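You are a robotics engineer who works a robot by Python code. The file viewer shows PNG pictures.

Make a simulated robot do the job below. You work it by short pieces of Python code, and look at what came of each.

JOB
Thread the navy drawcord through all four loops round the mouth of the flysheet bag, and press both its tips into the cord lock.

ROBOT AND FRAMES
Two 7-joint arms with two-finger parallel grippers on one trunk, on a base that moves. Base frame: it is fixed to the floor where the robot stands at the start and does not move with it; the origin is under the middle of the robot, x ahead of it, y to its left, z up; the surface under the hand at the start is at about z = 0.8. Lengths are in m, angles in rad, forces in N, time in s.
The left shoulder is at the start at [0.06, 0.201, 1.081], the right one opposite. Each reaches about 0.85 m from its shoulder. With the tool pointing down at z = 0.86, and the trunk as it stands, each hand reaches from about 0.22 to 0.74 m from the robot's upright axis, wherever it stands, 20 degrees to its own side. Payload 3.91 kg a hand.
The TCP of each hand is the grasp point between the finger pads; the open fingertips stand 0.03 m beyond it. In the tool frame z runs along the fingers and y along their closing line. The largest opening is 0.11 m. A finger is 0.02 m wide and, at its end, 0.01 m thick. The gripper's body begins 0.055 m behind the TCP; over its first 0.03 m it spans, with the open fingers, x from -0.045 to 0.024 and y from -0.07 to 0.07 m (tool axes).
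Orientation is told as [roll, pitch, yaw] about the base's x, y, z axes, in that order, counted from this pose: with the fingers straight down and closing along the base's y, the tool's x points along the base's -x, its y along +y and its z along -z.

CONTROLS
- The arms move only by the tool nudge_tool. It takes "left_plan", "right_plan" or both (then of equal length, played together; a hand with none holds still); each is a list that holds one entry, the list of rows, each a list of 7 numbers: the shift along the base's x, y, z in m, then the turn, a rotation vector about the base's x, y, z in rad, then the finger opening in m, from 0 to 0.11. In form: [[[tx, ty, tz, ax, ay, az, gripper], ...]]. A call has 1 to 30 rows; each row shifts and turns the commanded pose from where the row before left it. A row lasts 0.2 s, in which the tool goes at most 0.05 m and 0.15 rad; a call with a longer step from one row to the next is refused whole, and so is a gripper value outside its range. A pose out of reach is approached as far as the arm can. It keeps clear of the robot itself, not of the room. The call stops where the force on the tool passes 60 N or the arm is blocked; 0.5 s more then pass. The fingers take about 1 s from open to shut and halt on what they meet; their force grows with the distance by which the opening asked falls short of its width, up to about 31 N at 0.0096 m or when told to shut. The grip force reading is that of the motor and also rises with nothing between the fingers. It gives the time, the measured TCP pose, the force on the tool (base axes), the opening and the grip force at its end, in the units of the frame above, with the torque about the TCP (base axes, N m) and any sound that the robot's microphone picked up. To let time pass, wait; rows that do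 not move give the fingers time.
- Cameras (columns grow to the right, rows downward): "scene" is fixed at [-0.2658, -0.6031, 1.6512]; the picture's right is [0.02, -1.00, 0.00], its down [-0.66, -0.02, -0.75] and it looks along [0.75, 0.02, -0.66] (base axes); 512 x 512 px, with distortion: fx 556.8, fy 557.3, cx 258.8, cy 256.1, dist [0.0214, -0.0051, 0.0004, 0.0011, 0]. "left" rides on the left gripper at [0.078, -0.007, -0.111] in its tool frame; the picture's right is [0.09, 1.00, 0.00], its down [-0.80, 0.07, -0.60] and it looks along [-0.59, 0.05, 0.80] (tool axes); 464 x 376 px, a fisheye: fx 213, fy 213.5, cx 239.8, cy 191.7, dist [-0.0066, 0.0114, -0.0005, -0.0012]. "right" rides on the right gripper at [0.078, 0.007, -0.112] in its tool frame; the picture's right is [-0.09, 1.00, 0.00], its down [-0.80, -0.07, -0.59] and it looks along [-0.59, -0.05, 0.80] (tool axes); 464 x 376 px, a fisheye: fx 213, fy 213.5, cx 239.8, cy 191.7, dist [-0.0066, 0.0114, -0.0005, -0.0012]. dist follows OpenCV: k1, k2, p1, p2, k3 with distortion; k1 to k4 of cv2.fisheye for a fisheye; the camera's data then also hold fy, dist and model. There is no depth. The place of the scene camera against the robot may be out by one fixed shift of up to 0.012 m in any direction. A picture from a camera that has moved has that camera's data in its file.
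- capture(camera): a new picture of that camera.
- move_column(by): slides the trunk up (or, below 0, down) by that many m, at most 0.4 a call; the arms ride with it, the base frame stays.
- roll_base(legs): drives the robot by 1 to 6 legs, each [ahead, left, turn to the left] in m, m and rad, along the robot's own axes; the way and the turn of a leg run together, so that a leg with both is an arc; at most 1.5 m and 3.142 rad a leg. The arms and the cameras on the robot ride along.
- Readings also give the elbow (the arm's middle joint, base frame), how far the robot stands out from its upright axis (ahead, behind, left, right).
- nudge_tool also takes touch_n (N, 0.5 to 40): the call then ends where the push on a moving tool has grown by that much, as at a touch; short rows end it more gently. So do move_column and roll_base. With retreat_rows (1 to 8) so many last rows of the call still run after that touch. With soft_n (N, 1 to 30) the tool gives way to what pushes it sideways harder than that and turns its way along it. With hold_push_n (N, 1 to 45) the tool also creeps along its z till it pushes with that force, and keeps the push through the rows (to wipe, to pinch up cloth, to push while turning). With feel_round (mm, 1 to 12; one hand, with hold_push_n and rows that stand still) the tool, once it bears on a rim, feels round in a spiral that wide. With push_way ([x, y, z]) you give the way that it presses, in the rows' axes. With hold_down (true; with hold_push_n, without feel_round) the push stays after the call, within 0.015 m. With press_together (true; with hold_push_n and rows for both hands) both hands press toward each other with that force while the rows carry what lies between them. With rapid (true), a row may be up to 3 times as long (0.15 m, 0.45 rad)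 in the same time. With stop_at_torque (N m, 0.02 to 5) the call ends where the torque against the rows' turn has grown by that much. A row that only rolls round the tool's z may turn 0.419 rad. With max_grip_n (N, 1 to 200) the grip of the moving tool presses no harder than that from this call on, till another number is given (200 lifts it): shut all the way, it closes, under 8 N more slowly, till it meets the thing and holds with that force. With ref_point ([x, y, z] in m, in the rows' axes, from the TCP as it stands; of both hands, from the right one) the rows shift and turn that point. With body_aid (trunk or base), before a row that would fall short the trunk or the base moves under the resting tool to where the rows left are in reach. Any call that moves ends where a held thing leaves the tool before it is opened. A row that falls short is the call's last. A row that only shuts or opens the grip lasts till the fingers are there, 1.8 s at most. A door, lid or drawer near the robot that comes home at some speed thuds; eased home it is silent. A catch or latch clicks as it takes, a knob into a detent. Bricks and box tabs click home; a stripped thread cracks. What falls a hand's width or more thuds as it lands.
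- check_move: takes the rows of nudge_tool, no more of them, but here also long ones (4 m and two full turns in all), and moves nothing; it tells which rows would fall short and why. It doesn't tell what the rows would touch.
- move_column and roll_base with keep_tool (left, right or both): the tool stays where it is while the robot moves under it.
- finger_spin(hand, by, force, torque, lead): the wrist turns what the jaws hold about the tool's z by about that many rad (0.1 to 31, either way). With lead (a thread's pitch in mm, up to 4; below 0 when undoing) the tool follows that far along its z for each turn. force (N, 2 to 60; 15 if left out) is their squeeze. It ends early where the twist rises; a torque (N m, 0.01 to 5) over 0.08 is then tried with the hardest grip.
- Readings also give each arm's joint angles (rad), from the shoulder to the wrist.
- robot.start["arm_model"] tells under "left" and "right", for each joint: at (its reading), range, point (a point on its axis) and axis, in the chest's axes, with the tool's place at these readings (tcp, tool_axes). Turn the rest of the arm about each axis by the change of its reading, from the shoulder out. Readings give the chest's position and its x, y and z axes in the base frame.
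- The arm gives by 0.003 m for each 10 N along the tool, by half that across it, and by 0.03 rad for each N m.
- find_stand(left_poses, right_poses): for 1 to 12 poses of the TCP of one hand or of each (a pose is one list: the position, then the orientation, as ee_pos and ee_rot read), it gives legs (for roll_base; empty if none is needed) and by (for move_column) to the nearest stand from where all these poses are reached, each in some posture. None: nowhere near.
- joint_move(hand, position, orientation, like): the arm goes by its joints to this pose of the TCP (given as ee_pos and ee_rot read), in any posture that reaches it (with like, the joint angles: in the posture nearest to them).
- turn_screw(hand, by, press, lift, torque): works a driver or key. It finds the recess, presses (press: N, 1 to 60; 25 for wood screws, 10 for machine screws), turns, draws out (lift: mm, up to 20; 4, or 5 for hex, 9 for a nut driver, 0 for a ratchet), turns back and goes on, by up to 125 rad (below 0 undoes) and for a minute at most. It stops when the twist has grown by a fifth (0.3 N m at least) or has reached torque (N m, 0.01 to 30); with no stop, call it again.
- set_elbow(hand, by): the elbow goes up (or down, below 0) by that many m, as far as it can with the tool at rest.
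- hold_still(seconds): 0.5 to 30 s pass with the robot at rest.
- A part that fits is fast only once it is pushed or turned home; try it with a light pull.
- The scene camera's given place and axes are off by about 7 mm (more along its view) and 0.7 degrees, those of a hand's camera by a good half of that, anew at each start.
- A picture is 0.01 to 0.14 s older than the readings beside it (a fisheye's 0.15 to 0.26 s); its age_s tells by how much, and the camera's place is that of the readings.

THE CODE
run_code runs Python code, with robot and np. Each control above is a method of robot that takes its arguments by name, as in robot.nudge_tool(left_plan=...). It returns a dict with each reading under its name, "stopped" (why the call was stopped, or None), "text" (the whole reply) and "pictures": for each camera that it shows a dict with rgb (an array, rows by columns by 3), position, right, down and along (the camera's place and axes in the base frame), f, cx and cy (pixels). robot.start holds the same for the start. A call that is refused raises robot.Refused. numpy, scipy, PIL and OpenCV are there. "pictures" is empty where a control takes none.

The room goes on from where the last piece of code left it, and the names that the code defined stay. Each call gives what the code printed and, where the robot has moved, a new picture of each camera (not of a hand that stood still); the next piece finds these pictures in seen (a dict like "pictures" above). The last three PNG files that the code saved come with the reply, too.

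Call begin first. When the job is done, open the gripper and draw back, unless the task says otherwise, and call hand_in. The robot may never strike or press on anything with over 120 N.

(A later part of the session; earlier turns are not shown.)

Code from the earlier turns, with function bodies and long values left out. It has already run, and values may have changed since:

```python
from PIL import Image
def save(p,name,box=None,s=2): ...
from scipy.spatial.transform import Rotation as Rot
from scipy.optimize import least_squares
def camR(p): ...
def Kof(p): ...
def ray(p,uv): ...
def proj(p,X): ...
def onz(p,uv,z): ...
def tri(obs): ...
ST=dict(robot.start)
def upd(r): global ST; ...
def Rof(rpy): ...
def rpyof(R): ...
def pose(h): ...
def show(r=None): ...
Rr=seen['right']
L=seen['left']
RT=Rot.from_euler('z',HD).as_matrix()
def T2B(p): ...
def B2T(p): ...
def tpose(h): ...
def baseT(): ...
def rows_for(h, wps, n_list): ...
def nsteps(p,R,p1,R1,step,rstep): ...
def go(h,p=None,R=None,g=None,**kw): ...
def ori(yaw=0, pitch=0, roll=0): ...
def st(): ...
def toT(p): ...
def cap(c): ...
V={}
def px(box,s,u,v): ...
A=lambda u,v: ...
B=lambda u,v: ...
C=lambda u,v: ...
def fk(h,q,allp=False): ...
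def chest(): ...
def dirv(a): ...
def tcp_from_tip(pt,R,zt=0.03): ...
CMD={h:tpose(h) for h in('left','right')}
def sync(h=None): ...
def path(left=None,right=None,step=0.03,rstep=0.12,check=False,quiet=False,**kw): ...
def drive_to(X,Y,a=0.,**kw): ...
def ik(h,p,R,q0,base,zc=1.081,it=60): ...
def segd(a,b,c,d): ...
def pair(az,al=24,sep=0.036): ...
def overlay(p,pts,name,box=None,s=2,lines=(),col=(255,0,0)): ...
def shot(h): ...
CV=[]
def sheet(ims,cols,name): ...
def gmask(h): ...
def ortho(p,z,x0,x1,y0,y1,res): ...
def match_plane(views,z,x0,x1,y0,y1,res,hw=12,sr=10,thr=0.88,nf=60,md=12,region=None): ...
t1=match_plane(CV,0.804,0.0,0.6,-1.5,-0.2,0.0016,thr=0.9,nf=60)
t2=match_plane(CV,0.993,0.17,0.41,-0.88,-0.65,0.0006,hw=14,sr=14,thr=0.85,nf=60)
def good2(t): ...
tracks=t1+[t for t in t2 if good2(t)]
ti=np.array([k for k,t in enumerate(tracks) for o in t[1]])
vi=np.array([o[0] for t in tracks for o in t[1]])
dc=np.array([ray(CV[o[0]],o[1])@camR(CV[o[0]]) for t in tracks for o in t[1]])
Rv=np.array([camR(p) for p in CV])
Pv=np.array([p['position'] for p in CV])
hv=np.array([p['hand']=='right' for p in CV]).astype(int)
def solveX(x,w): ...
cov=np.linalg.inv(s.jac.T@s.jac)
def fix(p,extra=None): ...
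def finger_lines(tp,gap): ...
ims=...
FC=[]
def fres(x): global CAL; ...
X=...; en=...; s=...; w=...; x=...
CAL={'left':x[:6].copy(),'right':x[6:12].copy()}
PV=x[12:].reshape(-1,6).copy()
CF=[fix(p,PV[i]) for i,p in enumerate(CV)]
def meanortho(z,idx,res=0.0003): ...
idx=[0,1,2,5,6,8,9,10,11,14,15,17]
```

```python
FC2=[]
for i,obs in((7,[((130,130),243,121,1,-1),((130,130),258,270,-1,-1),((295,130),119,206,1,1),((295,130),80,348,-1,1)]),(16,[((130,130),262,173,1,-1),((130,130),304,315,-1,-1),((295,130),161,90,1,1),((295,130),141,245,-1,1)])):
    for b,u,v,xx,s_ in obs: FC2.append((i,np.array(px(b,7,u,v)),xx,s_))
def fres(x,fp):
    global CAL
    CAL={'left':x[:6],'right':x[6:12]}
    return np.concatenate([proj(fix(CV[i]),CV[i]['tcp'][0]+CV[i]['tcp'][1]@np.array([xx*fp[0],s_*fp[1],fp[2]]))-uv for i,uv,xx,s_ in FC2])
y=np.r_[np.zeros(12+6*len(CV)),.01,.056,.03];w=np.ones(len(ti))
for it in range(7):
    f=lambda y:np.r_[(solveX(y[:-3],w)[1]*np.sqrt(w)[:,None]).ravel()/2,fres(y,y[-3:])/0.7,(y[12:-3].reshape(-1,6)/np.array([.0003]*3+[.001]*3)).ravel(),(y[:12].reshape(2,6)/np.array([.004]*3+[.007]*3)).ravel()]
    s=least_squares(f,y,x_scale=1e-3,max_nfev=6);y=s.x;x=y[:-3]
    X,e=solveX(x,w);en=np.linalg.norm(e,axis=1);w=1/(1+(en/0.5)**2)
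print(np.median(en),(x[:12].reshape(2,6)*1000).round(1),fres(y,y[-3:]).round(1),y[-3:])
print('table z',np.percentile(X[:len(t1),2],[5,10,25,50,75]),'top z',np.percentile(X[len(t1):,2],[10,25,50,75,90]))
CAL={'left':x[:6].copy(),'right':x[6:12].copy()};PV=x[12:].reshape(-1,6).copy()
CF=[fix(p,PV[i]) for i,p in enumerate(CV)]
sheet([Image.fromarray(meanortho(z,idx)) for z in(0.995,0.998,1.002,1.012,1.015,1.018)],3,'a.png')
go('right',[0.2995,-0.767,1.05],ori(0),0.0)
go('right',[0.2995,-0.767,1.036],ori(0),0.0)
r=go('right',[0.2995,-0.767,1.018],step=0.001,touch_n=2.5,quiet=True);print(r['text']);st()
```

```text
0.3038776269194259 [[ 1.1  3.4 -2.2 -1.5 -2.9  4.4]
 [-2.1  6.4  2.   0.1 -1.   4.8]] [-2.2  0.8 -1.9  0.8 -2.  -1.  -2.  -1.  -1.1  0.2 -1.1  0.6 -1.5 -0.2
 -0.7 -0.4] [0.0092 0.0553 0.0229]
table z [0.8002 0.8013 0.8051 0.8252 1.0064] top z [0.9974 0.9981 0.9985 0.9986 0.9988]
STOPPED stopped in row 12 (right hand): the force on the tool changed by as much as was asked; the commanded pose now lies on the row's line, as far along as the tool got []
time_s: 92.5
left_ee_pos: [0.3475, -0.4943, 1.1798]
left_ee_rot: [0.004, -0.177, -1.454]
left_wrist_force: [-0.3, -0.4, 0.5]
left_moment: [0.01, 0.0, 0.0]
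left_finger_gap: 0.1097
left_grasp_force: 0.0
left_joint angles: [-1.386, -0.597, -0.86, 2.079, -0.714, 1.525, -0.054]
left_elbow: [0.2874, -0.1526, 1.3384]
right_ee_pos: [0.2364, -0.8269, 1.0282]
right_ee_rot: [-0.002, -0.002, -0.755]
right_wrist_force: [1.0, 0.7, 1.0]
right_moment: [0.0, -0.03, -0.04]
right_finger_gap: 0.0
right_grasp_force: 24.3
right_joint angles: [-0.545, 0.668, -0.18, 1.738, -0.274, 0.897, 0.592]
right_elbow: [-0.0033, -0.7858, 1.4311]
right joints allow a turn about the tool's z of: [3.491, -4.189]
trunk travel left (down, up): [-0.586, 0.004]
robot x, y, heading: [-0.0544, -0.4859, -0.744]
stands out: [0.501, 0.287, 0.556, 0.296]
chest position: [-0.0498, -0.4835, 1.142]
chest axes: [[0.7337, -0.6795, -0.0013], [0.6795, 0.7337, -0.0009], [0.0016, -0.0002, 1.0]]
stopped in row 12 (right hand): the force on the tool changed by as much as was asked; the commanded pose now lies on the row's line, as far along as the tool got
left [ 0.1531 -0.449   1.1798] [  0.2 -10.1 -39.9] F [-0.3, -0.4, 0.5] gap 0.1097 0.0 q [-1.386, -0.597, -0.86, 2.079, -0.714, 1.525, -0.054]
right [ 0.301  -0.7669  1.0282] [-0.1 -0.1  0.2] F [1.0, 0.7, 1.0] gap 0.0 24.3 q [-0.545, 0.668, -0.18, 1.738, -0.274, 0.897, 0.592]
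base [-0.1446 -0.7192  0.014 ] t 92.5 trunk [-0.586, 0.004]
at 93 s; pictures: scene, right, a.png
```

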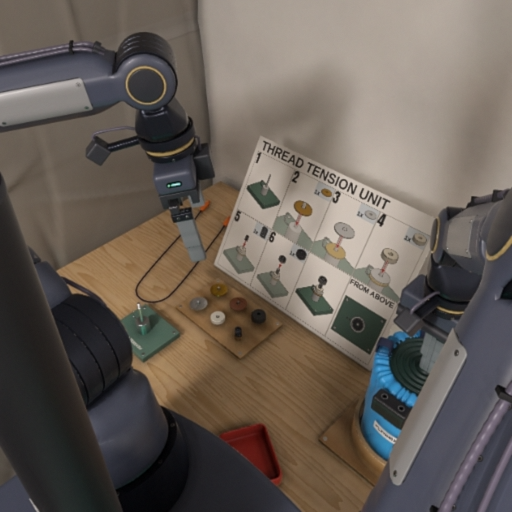

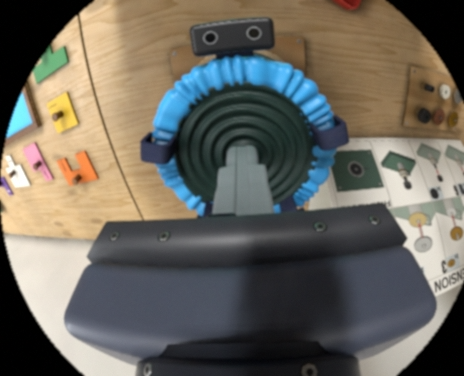

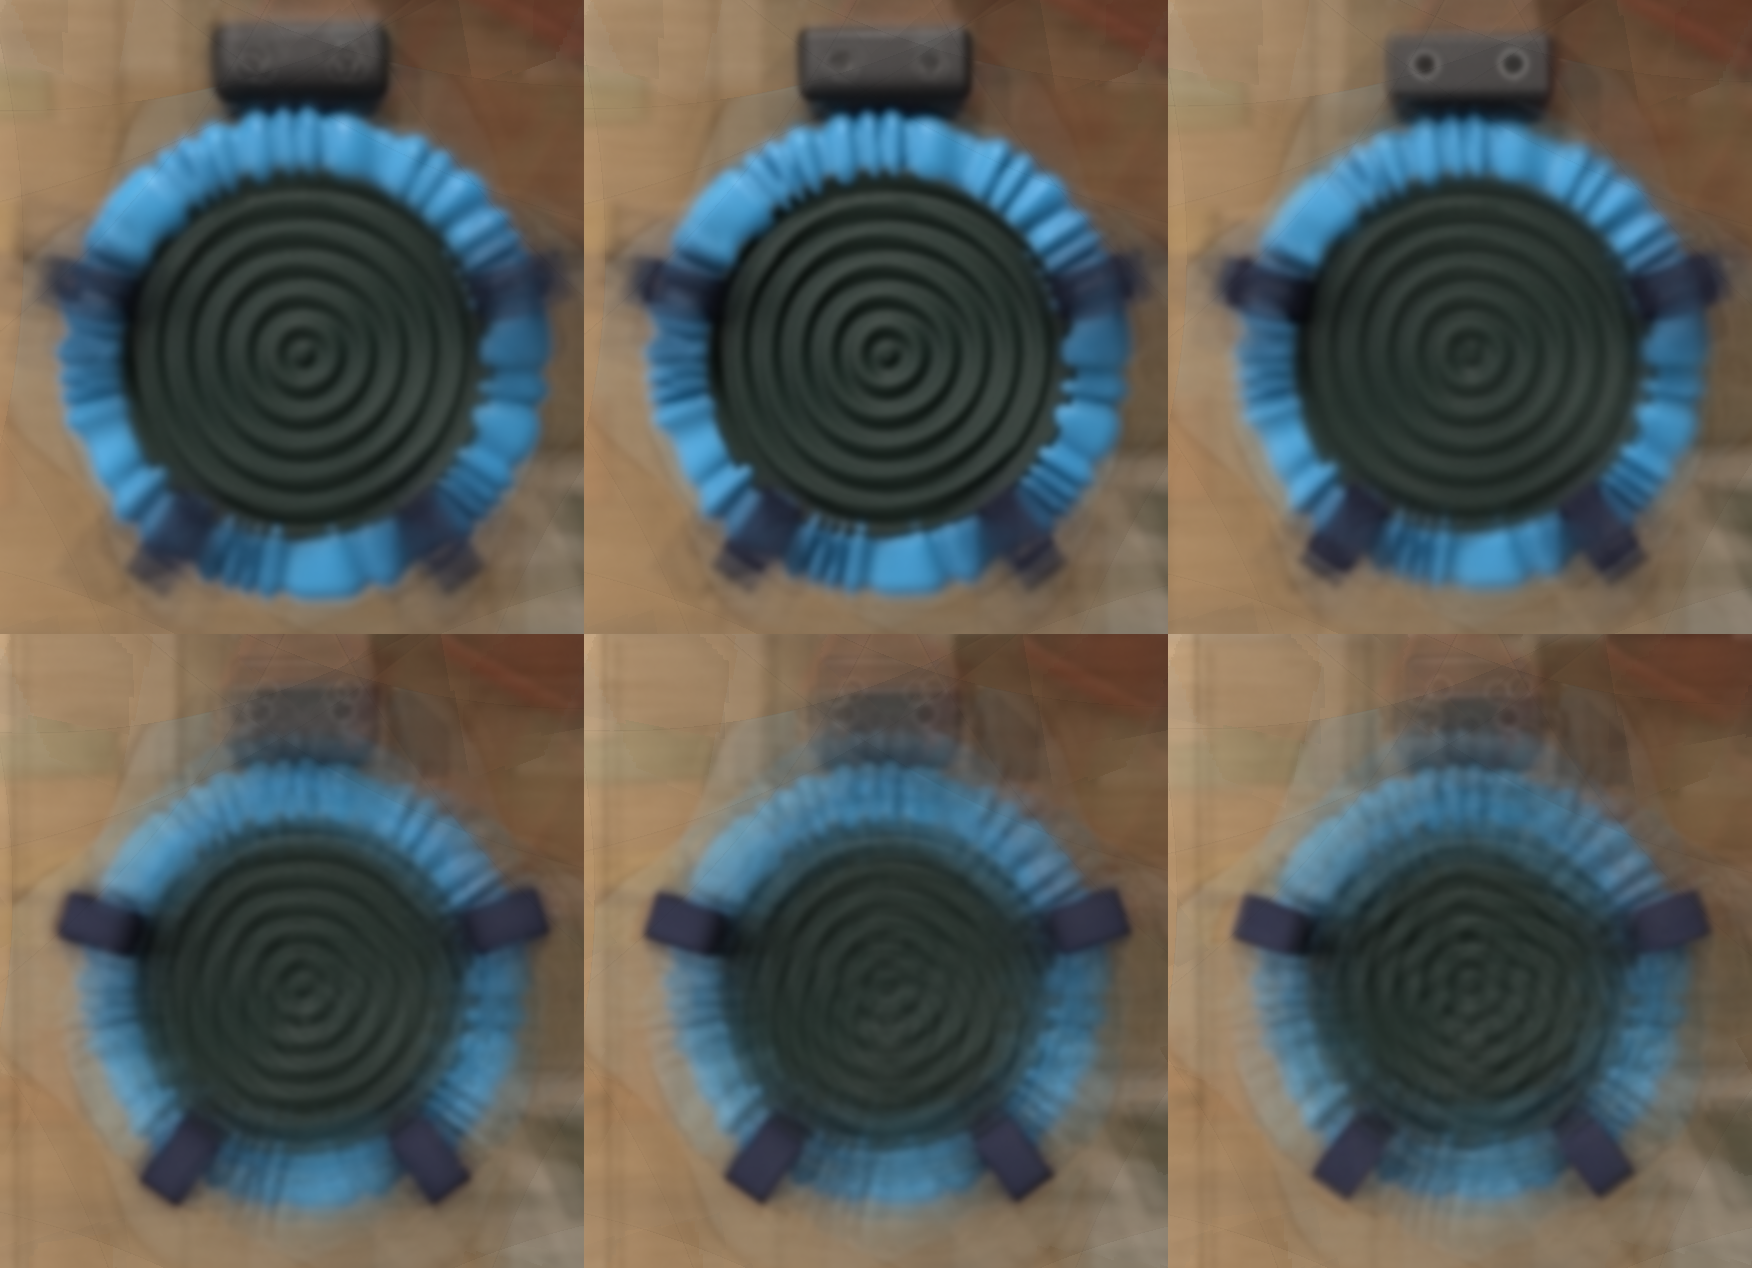

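```python
def force(h,s=0.6):
    upd(robot.hold_still(seconds=s)); return np.array(ST[h+'_wrist_force'])@RT
print(force('right'),tpose('right')[0])
go('right',CMD['right'][0]-[0,0,0.001]);print(force('right'),tpose('right')[0])
go('right',CMD['right'][0]-[0,0,0.001]);print(force('right'),tpose('right')[0])
path(left=[([0.27,-0.58,1.15],ori(-90,-45)),([0.29,-0.65,1.07],ori(-90,-68))])
go('left',[0.29,-0.69,1.055],step=0.01,touch_n=5)
pl=fix(shot('left'));pr=fix(shot('right'));st()
fl=finger_lines(tpose('right'),0.0)
overlay(pl,[],'a.png',(150,30,330,170),6,fl)
overlay(pr,[[0.3005,-0.7648,0.9985]],'b.png',(190,100,290,200),9,fl)
```

```text
[0.3021 0.6991 0.3   ] [ 0.301  -0.7671  1.0282]
[-0.6797  1.0089  1.3   ] [ 0.3017 -0.7674  1.0277]
[-0.6071  1.0777  4.3   ] [ 0.3016 -0.7673  1.0277]
ERR left [-0.0031 -0.0006  0.0008] 0.005025864660429669
left [ 0.2931 -0.6893  1.0543] [  0.  -68.2 -89.8] F [-0.7, -0.4, -0.7] gap 0.1097 0.0 q [-2.241, -1.325, -1.791, 1.904, -0.654, 0.7, -1.066]
right [ 0.301  -0.7673  1.0281] [-0.2 -0.2  0.1] F [0.9, -2.3, 8.5] gap 0.0 24.0 q [-0.546, 0.665, -0.182, 1.744, -0.278, 0.895, 0.593]
base [-0.1446 -0.7192  0.014 ] t 101.9 trunk [-0.586, 0.004]
at 102 s; pictures: scene, left, a.png, b.png
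```

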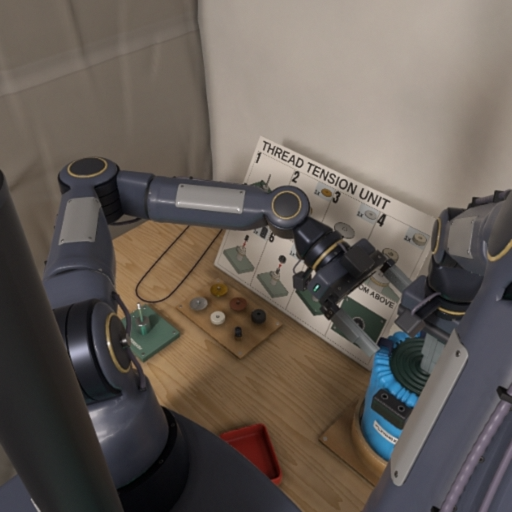

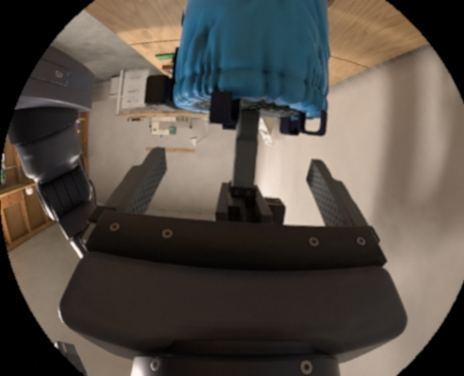

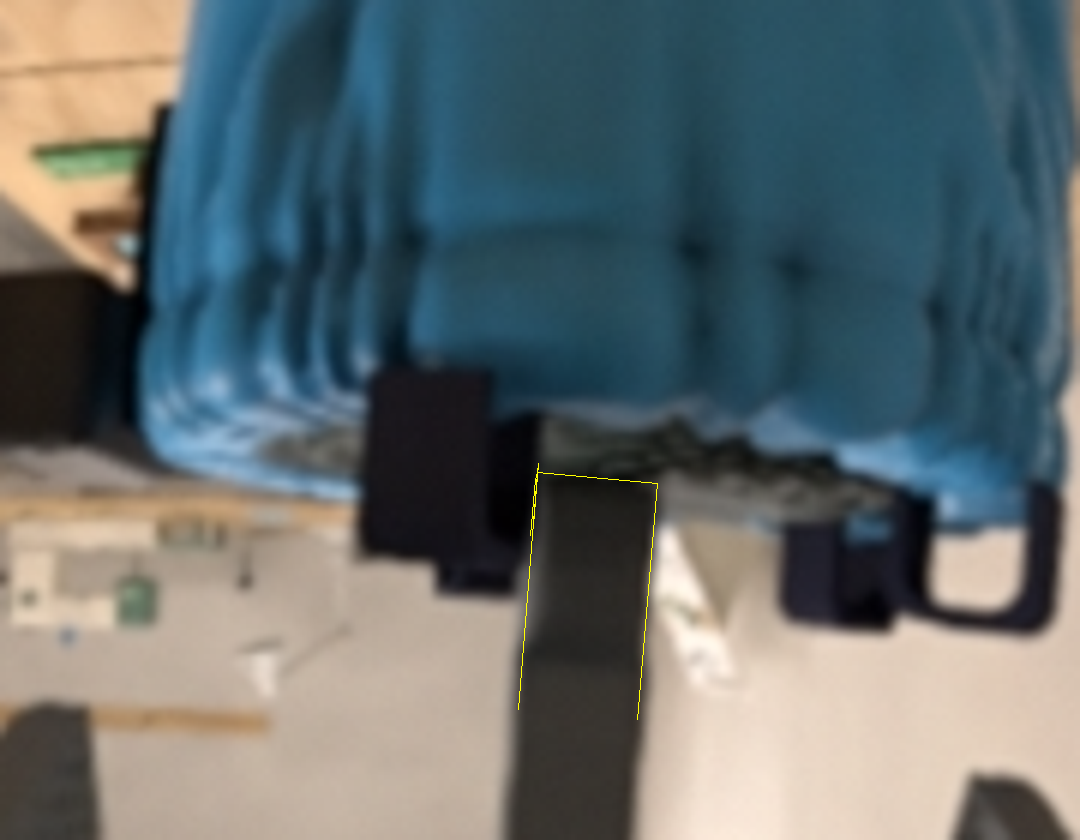

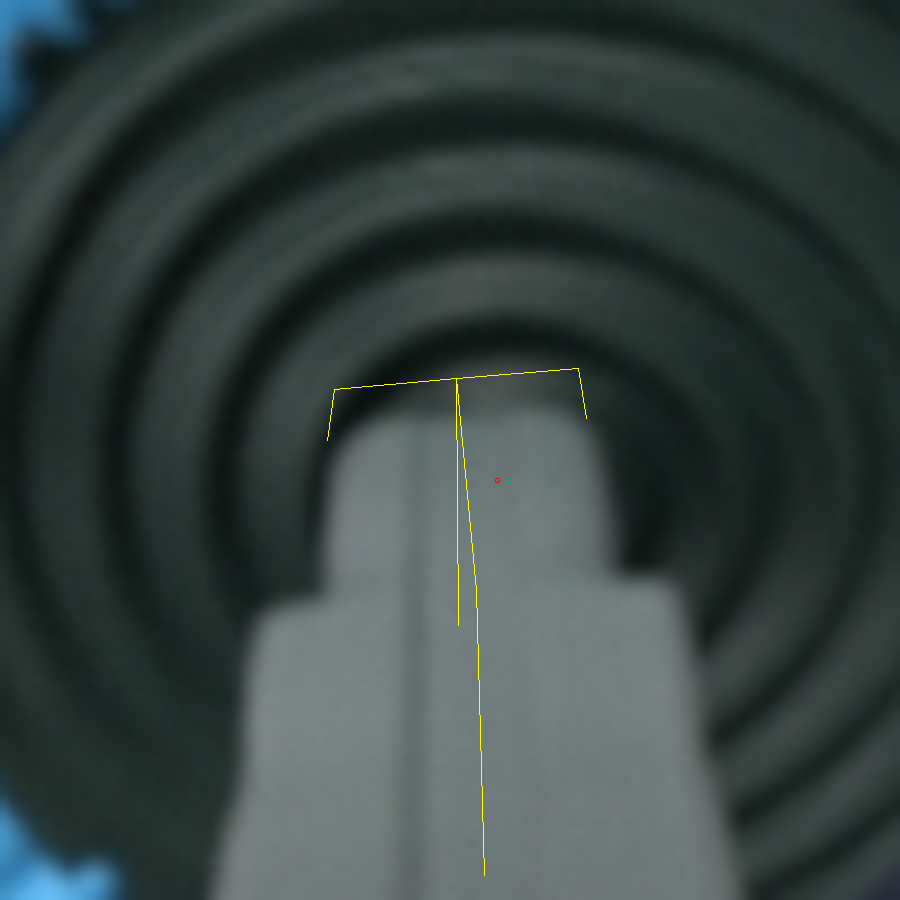

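```python
go('right',[0.30,-0.77,1.07],None)
BC=np.array([0.3006,-0.7644,0.998]);AZ={1:108.5,2:36.5,3:-35.5,4:-107.5};LR=0.063
def loop_lines(k,w=0.008,top=1.014,ln=0.006,bot=0.998,BC_=None):
    c=(BC if BC_ is None else BC_)+LR*dirv(AZ[k]);r=dirv(AZ[k]);t=dirv(AZ[k]-90);L=[]
    for s_ in(-1,1):
        L.append(np.array([[*(c+r*a+t*s_*ln)[:2],z] for a,z in((-w,bot),(-w,top),(w,top),(w,bot))]))
    return L
def around(p,X,n=30,s=8,lines=(),pts=()):
    u,v=proj(p,X).round().astype(int);return overlay(p,pts,None,(u-n,v-n,u+n,v+n),s,lines)
V['d']['hand']='left';Vd=fix(V['d'])
ims=[]
for p,k in((pl,2),(Vd,1),(Vd,4),(CF[7],4),(CF[4],2),(CF[13],3),(CF[16],1),(CF[3],3)):
    ims.append(around(p,BC+LR*dirv(AZ[k])+[0,0,.008],28,7,loop_lines(k,0.011,1.017)))
sheet(ims,4,'a.png')
path(left=[([0.25,-0.60,1.15],ori(-90,-45))],right=[([0.22,-0.95,1.18],ori(40,-10),0.11)])
st()
```

```text
ERR left [-0.0018 -0.0031  0.0008] 0.004833938076272805
ERR right [-0.0038  0.0039  0.002 ] 0.006523016079701037
left [ 0.2518 -0.5969  1.1492] [ -0.  -45.  -89.7] F [0.5, 0.1, 0.2] gap 0.1097 0.1 q [-2.086, -0.829, -1.546, 1.913, -0.506, 1.072, -0.911]
right [ 0.2238 -0.9539  1.178 ] [ 0.3 -9.9 39.9] F [-0.6, 0.1, -0.3] gap 0.11 0.0 q [-0.295, -0.061, -0.204, 1.925, -0.281, 1.178, -0.524]
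base [-0.1446 -0.7192  0.014 ] t 104.9 trunk [-0.586, 0.004]
at 105 s; pictures: scene, right, left, a.png
```

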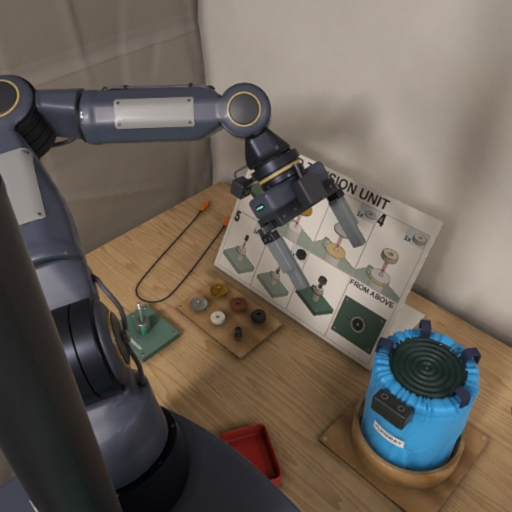

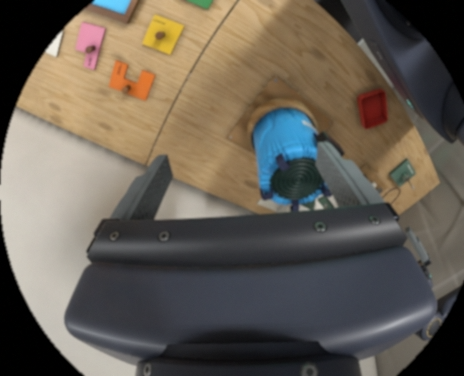

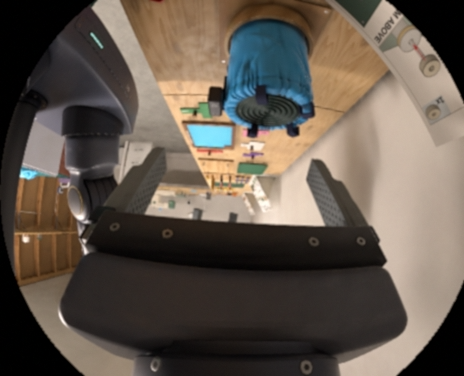

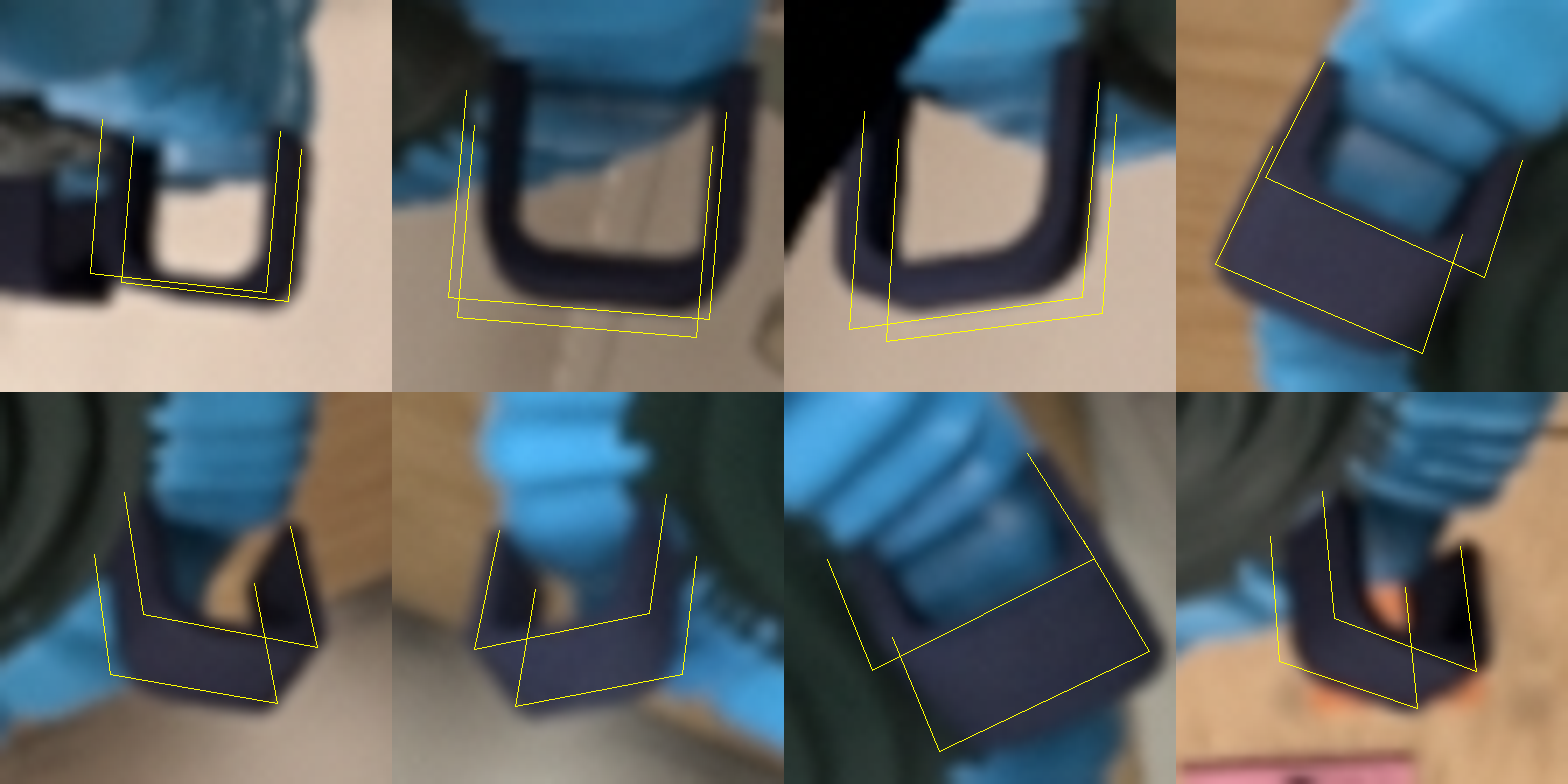

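```python
LR=0.0635
Lt,Rt=toT(L),toT(Rr)
print('tent foot',onz(Lt,(322,45),0),onz(Lt,(317,85),0),onz(Rt,(366,60),0),onz(Rt,(363,125),0))
def jmove(h,p,R,like):
    r=upd(robot.joint_move(hand=h,position=[float(v) for v in T2B(p)],orientation=[float(v) for v in rpyof(RT@R)],like=[float(v) for v in like])); sync(h)
    if r['stopped']: print('STOPPED',r['stopped'])
    return r
go('left',[0.22,-0.55,1.26],ori(-30,-25))
q,e,P=ik('left',[0.26,-0.52,1.26],ori(0,-25),[0,0.3,0,1.5,0,1.0,0],baseT(),1.141);print(q,e,P[3])
jmove('left',[0.26,-0.52,1.26],ori(0,-25),q);st();print(B2T(ST['left_elbow']),B2T(ST['right_elbow']))
```

```text
tent foot [-0.2193  0.0589 -0.    ] [0.0286 0.0691 0.    ] [-0.173   0.0572  0.    ] [0.2669 0.0783 0.    ]
[-0.3314 -0.0729  0.071   1.8175 -0.5068  1.1463  0.4643] 1.279893154021053e-06 [-0.1114 -0.3927  1.4549]
left [ 0.2613 -0.5194  1.2587] [ -0.1 -25.   -0.1] F [-0.4, -1.1, -0.2] gap 0.1097 0.0 q [-0.304, -0.073, 0.101, 1.817, -0.504, 1.147, 0.468]
right [ 0.2225 -0.9527  1.179 ] [ 0.2 -9.7 39.6] F [-0.4, 1.2, -0.8] gap 0.11 0.0 q [-0.295, -0.063, -0.202, 1.929, -0.283, 1.178, -0.518]
base [-0.1446 -0.7192  0.014 ] t 110.0 trunk [-0.586, 0.004]
[-0.1112 -0.3895  1.4577] [-0.1038 -1.0405  1.4565]
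at 110 s; pictures: scene, left
```

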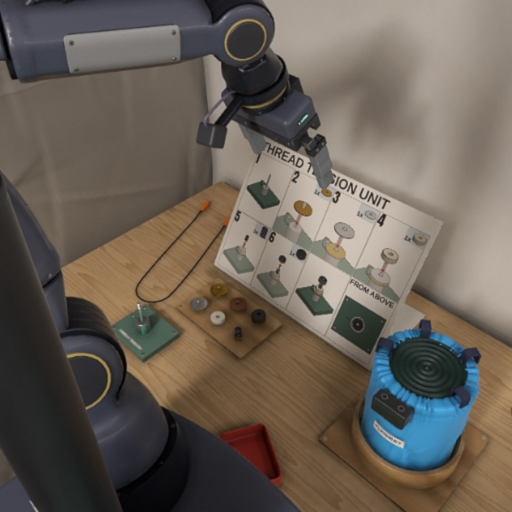

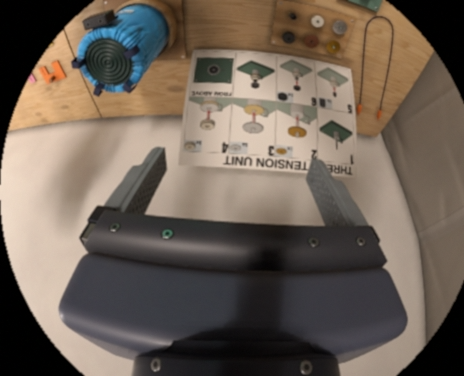

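```python
def pair(az,al=23,sep=0.037,dz=0.0,r=None,dy=0):
    c=BC+(LR if r is None else r)*dirv(az)+[0,0,0.009+dz]; t=az-90+dy
    Rl,Rr_=ori(t,-al),ori(t+180,-al)
    return (tcp_from_tip(c-dirv(t)*sep/2,Rl,.027),Rl),(tcp_from_tip(c+dirv(t)*sep/2,Rr_,.027),Rr_)
a,b=pair(0,dz=0.09,sep=0.08,r=0.02)
path(left=[([0.28,-0.6,1.2],ori(-60,-20)),a],right=[([0.26,-0.9,1.17],ori(70,-20)),b]);st()
for seq in((20,36,55,72,90,108),(-20,-36,-55,-72,-90,-108)):
    W=[pair(az,dz=0.04) for az in seq]+[pair(seq[-1])]
    path(left=[(*w[0],0.02) for w in W],right=[(*w[1],0.02) for w in W],check=True)
```

```text
left [ 0.3208 -0.7123  1.1237] [  0.2 -23.  -90.1] F [0.3, -0.1, -0.6] gap 0.1097 0.1 q [-0.255, 0.559, 0.222, 1.595, -0.086, 0.977, -1.093]
right [ 0.3234 -0.815   1.1217] [  0.3 -23.   89.9] F [0.2, -0.1, 0.1] gap 0.11 0.0 q [-0.258, 0.424, -0.099, 1.665, 0.106, 1.045, -1.445]
base [-0.1446 -0.7192  0.014 ] t 113.9 trunk [-0.586, 0.004]
every row is in reach
every row is in reach
at 114 s; pictures: scene, right, left
```

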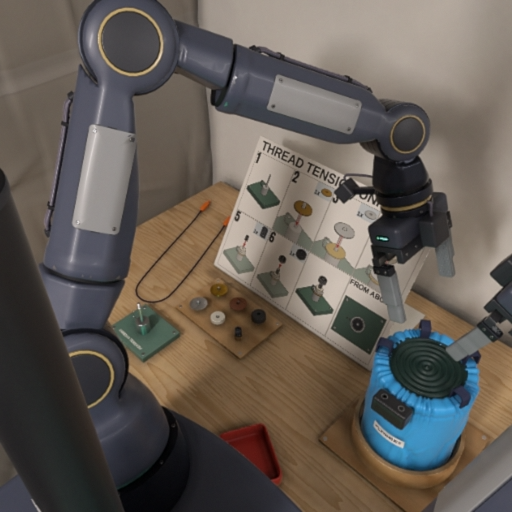

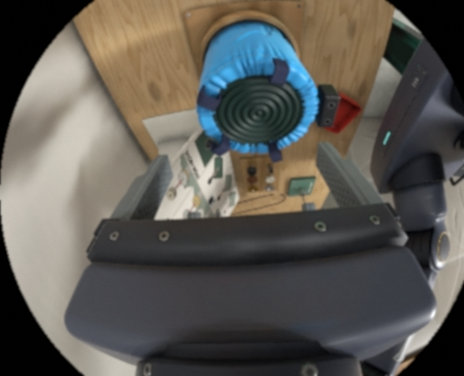

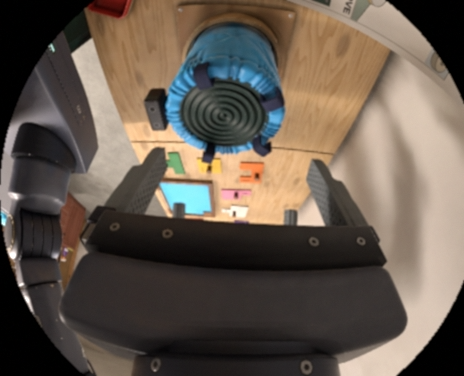

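```python
path(left=[([0.27,-0.62,1.2],ori(-50,-20)),([0.22,-0.56,1.2],ori(0,-10))],right=[([0.26,-0.9,1.2],ori(60,-20)),([0.17,-0.95,1.22],ori(30,-10))])
drive_to(-0.14,-0.42,0.0,touch_n=15); st();print(B2T(ST['left_elbow']),ST['stands out'])
go('left',[0.36,-0.15,1.13],ori(10,-10)); st();print(B2T(ST['left_elbow']),ST['stands out'])
c1=fix(shot('left'))
save(c1,'a.png',None,2.5)
```

```text
ERR left [ 0.0017  0.0006 -0.0027] 0.004035344952976294
base [-0.1365 -0.4134  0.001 ] None
left [ 0.2251 -0.2611  1.2019] [ -0.1 -10.   -0.3] F [0.4, 0.6, -0.7] gap 0.1097 0.0 q [-0.449, 0.024, 0.026, 1.899, -0.41, 1.243, 0.572]
right [ 0.1743 -0.6491  1.2199] [  0.3 -10.1  29.6] F [0.4, -0.9, 0.0] gap 0.11 0.0 q [-0.311, -0.257, -0.086, 1.97, -0.314, 1.344, -0.251]
base [-0.1365 -0.4134  0.001 ] t 124.4 trunk [-0.586, 0.004]
[-0.073 -0.103  1.462] [0.399, 0.287, 0.387, 0.408]
left [ 0.3598 -0.1489  1.1291] [ 0.1 -9.7 10.1] F [-0.2, 0.5, 0.4] gap 0.1097 0.1 q [-0.157, 0.353, -0.159, 1.616, -0.377, 1.035, 0.326]
right [ 0.1742 -0.6498  1.2198] [  0.3 -10.2  29.6] F [0.1, 0.3, -1.2] gap 0.11 0.0 q [-0.311, -0.258, -0.084, 1.97, -0.314, 1.344, -0.25]
base [-0.1365 -0.4135  0.001 ] t 126.3 trunk [-0.586, 0.004]
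[ 0.0376 -0.1165  1.4448] [0.536, 0.287, 0.355, 0.408]
at 127 s; pictures: scene, right, left, a.png
```

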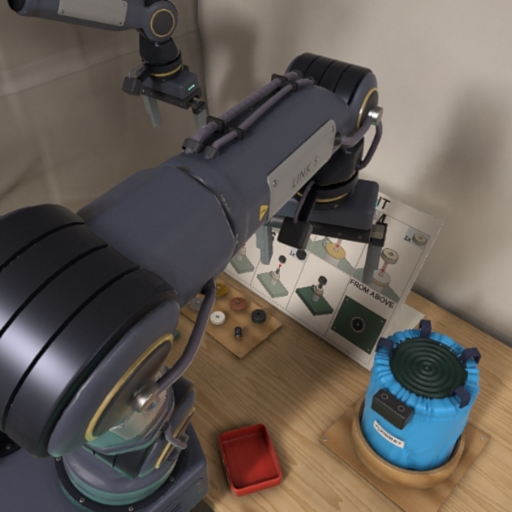

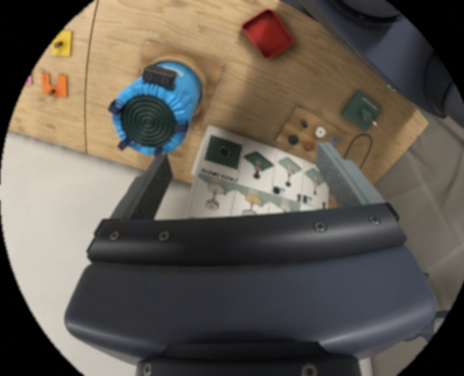

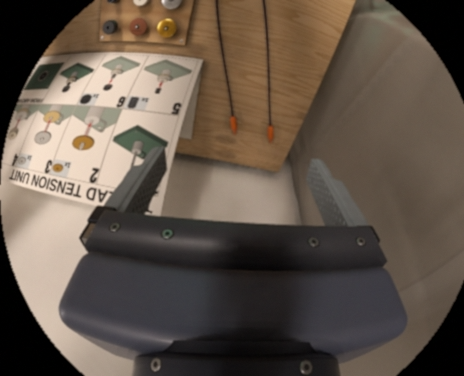

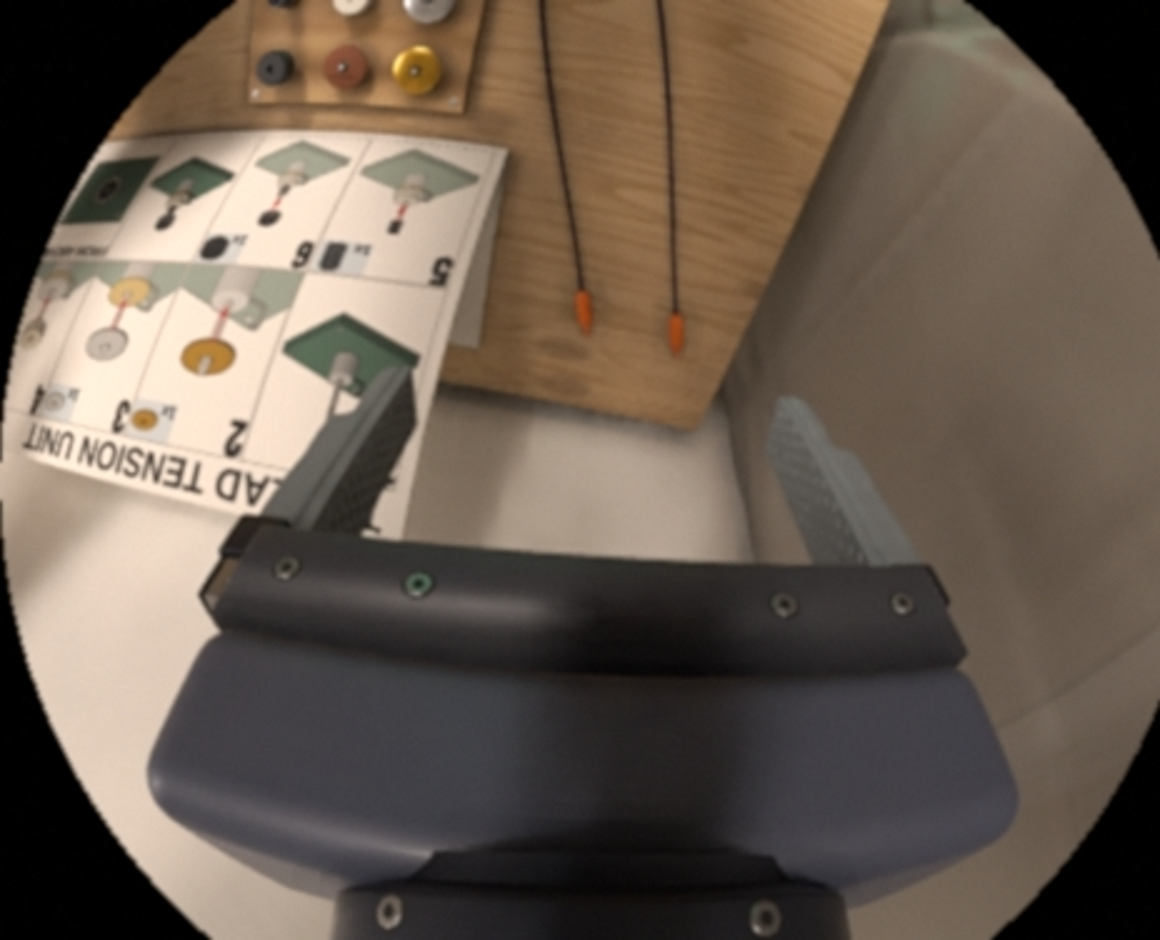

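```python
for n,uv in dict(Arear=(676,314),Afront=(676,356),Brear=(583,291),Bfront=(587,334),corner=(697,430),edge=(885,0),pBL=(508,150),pback=(478,347)).items():
    print(n,onz(c1,px((0,0),2.5,*uv),0.804))
go('left',[0.42,-0.09,1.00],ori(15,-5),0.06,touch_n=8)
c2=fix(shot('left'))
go('left',[0.47,-0.07,0.92],ori(18,0),0.06,touch_n=8)
c3=fix(shot('left'));st();print(B2T(ST['left_elbow']),ST['stands out'])
save(c3,'a.png',(150,70,310,210),7)
```

```text
Arear [ 0.4728 -0.053   0.804 ]
Afront [ 0.5159 -0.0377  0.804 ]
Brear [ 0.4731 -0.139   0.804 ]
Bfront [ 0.5154 -0.1248  0.804 ]
corner [0.5975 0.0161 0.804 ]
edge [0.146  0.0085 0.804 ]
pBL [ 0.3631 -0.2261  0.804 ]
pback [ 0.5541 -0.2224  0.804 ]
ERR left [-0.0009  0.0009  0.003 ] 0.005742887900222721
left [ 0.4708 -0.0701  0.9186] [-0.2  0.1 18. ] F [0.1, 0.1, -0.8] gap 0.0599 0.0 q [0.169, 1.03, -0.159, 1.025, -0.234, 1.018, 0.18]
right [ 0.1738 -0.6497  1.2204] [  0.3 -10.1  29.6] F [-0.3, 0.0, -0.9] gap 0.11 0.2 q [-0.311, -0.26, -0.084, 1.972, -0.314, 1.344, -0.25]
base [-0.1365 -0.4135  0.001 ] t 138.9 trunk [-0.586, 0.004]
[ 0.206  -0.1042  1.2881] [0.659, 0.287, 0.401, 0.408]
at 139 s; pictures: scene, left, a.png
```

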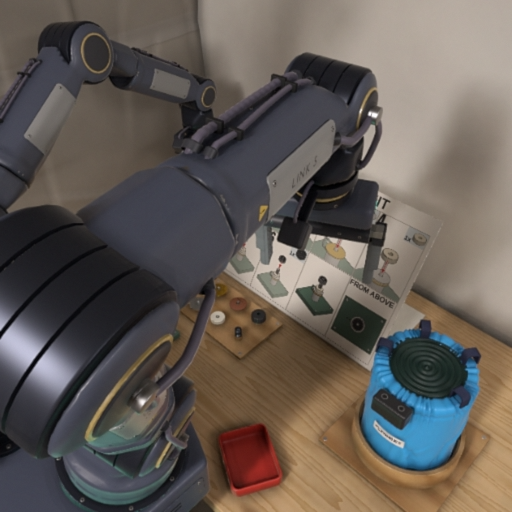

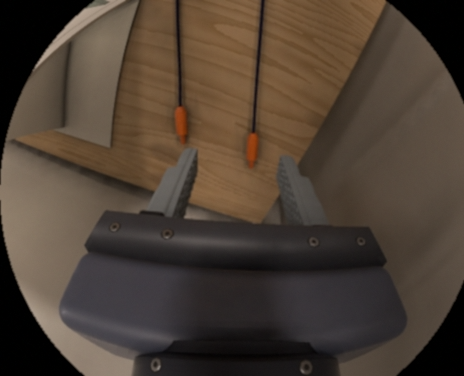

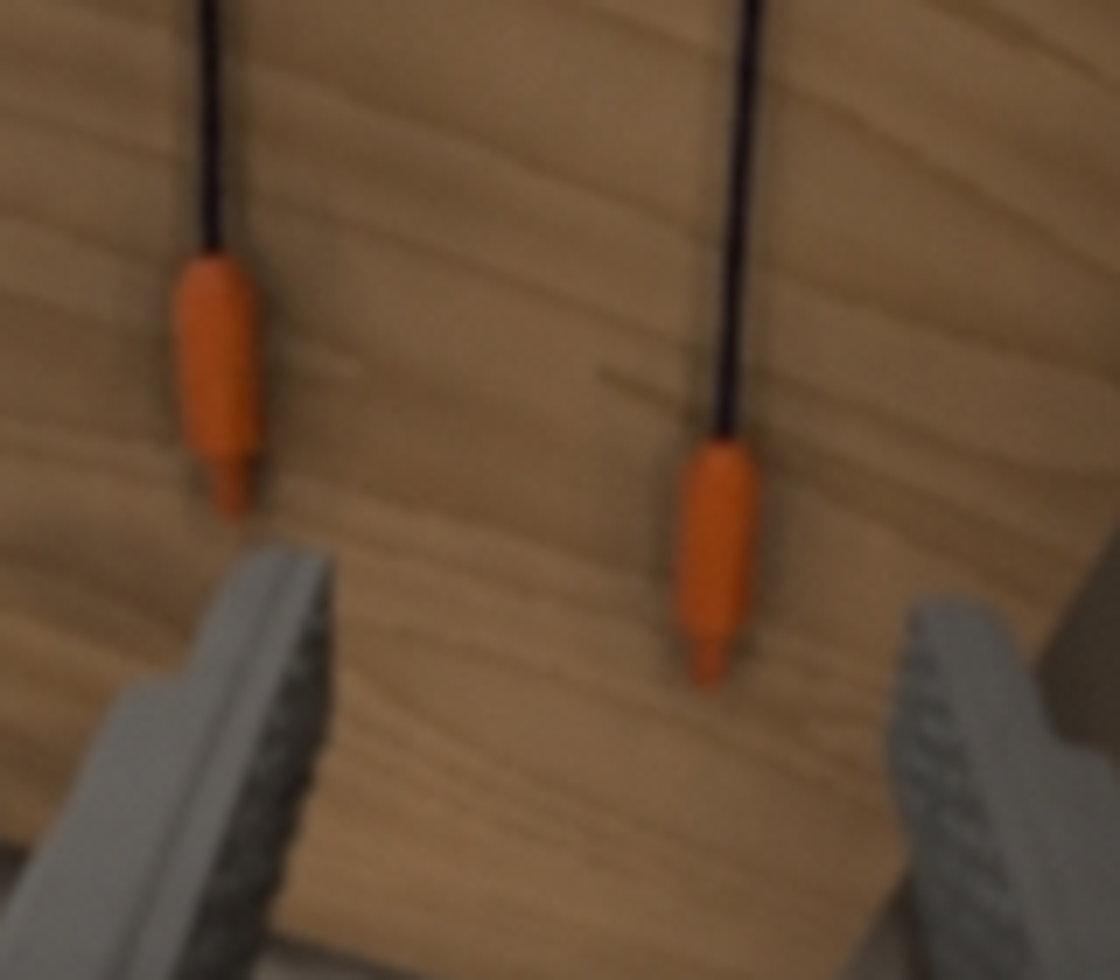

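```python
for n,uv in dict(Arear=(724,440),Ash=(711,637),Afront=(707,690),Al=(678,545),Ar=(756,548),Brear=(211,254),Bsh=(227,460),Bfront=(234,520)).items():
    print(n,onz(c3,px((150,70),7,*uv),0.806))
go('left',[0.505,-0.05,0.86],ori(19,0),0.06,touch_n=6)
c4=fix(shot('left'));st();print(B2T(ST['left_elbow']),ST['stands out'])
def orange(p):
    a=np.asarray(p['rgb']).astype(float); return (a[...,0]-1.0*a[...,1]-0.6*a[...,2])/(a.sum(2)+20)
o,_,_=ortho(c4,0.806,0.45,0.54,-0.08,-0.01,0.0001)
Image.fromarray(o).save('a.png')
```

```text
Arear [ 0.4728 -0.0532  0.806 ]
Ash [ 0.5069 -0.0402  0.806 ]
Afront [ 0.5169 -0.0365  0.806 ]
Al [ 0.4931 -0.0525  0.806 ]
Ar [ 0.4884 -0.0403  0.806 ]
Brear [ 0.4732 -0.1411  0.806 ]
Bsh [ 0.5065 -0.1284  0.806 ]
Bfront [ 0.5168 -0.1243  0.806 ]
left [ 0.5068 -0.0517  0.8593] [-0.1  0.1 18.9] F [-0.2, -0.1, 1.1] gap 0.0599 0.0 q [0.239, 1.265, -0.15, 0.709, -0.218, 1.082, 0.141]
right [ 0.1739 -0.6496  1.2204] [  0.3 -10.1  29.6] F [-1.0, 0.3, 0.6] gap 0.11 0.1 q [-0.312, -0.26, -0.084, 1.972, -0.314, 1.344, -0.25]
base [-0.1365 -0.4135  0.001 ] t 142.9 trunk [-0.586, 0.004]
[ 0.2338 -0.104   1.2114] [0.694, 0.287, 0.419, 0.408]
at 143 s; pictures: scene, left, a.png
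```

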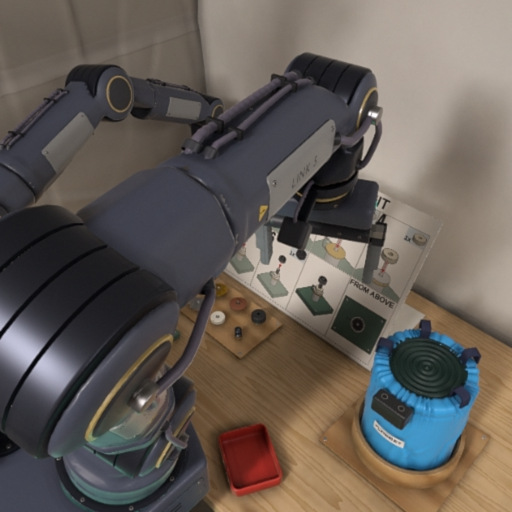

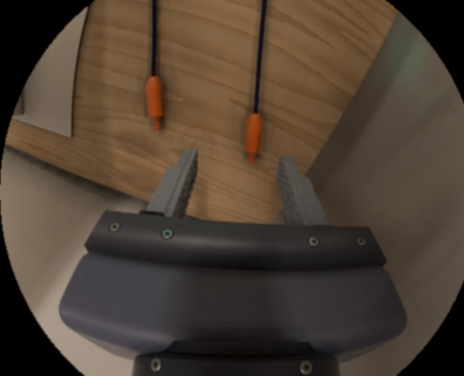

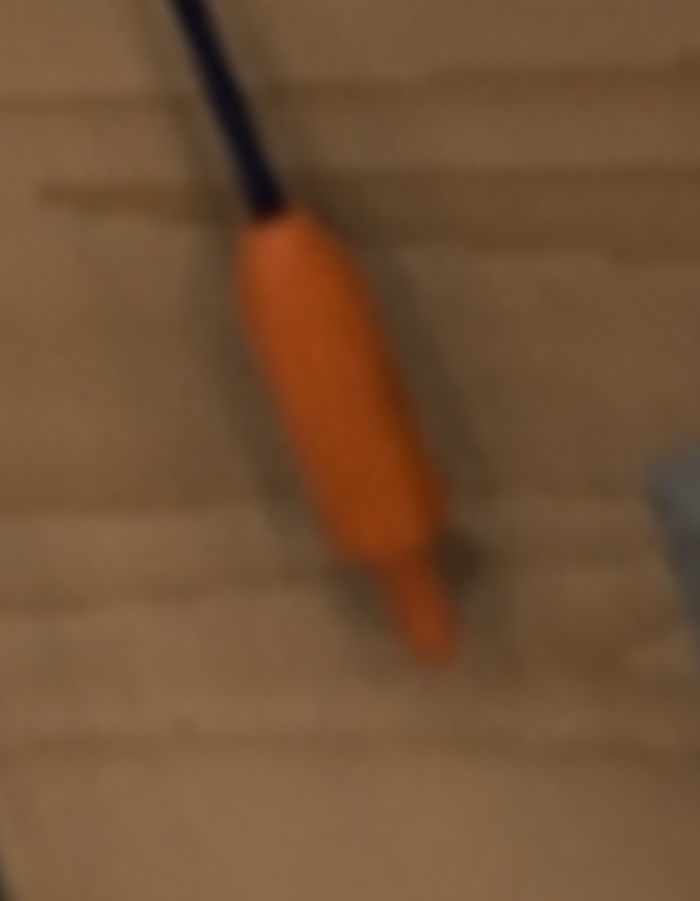

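```python
def settle(tg,n=4,tol=0.0005,rtol=0.006,**kw):
    # tg: {hand:(p,R)}; nudges until the measured pose is on target
    for i in range(n):
        w={}
        for h,(p,R) in tg.items():
            pm,Rm=tpose(h);e=np.array(p)-pm;er=Rot.from_matrix(R@Rm.T)
            if np.linalg.norm(e)>tol or er.magnitude()>rtol:
                k=0.9 if i==0 else 0.7
                w[h]=[(CMD[h][0]+k*e,Rot.from_rotvec(k*er.as_rotvec()).as_matrix()@CMD[h][1])]
        if not w: break
        r=path(**w,quiet=True,**kw)
        if r['stopped']: break
    for h,(p,R) in tg.items():
        pm,Rm=tpose(h);print('  settled',h,i,((pm-np.array(p))*1000).round(1),round(np.degrees(Rot.from_matrix(R@Rm.T).magnitude()),2),'cmd-meas',((CMD[h][0]-pm)*1000).round(1))
tg=np.array([0.4765,-0.0512,0.85]);Rg=ori(19.9,0)
go('left',tg,Rg,0.034,step=0.01);settle({'left':(tg,Rg)})
go('left',CMD['left'][0]-[0,0,0.013],step=0.003,touch_n=4)
r=go('left',CMD['left'][0]-[0,0,0.012],step=0.001,touch_n=3,quiet=True);print(force('left'));st()
c5=fix(shot('left'));overlay(c5,[],'a.png',(180,100,300,220),8,finger_lines(tpose('left'),ST['left_finger_gap']))
```

```text
settled left 3 [-1.3 -0.2  0.6] 0.26 cmd-meas [-0.8  0.8  0.9]
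STOPPED stopped in row 12 (left hand): the force on the tool changed by as much as was asked; the commanded pose now lies on the row's line, as far along as the tool got []
[-0.1869  0.9247  0.    ]
left [ 0.4739 -0.0517  0.8302] [ 0.2 -0.1 20. ] F [0.5, 0.8, 0.0] gap 0.0334 0.1 q [0.25, 1.216, -0.169, 0.911, -0.225, 0.922, 0.169]
right [ 0.1739 -0.6496  1.2205] [  0.3 -10.1  29.6] F [-0.3, -0.5, 0.0] gap 0.11 0.1 q [-0.312, -0.26, -0.084, 1.972, -0.314, 1.344, -0.25]
base [-0.1365 -0.4135  0.001 ] t 151.2 trunk [-0.586, 0.004]
at 152 s; pictures: scene, left, a.png
```

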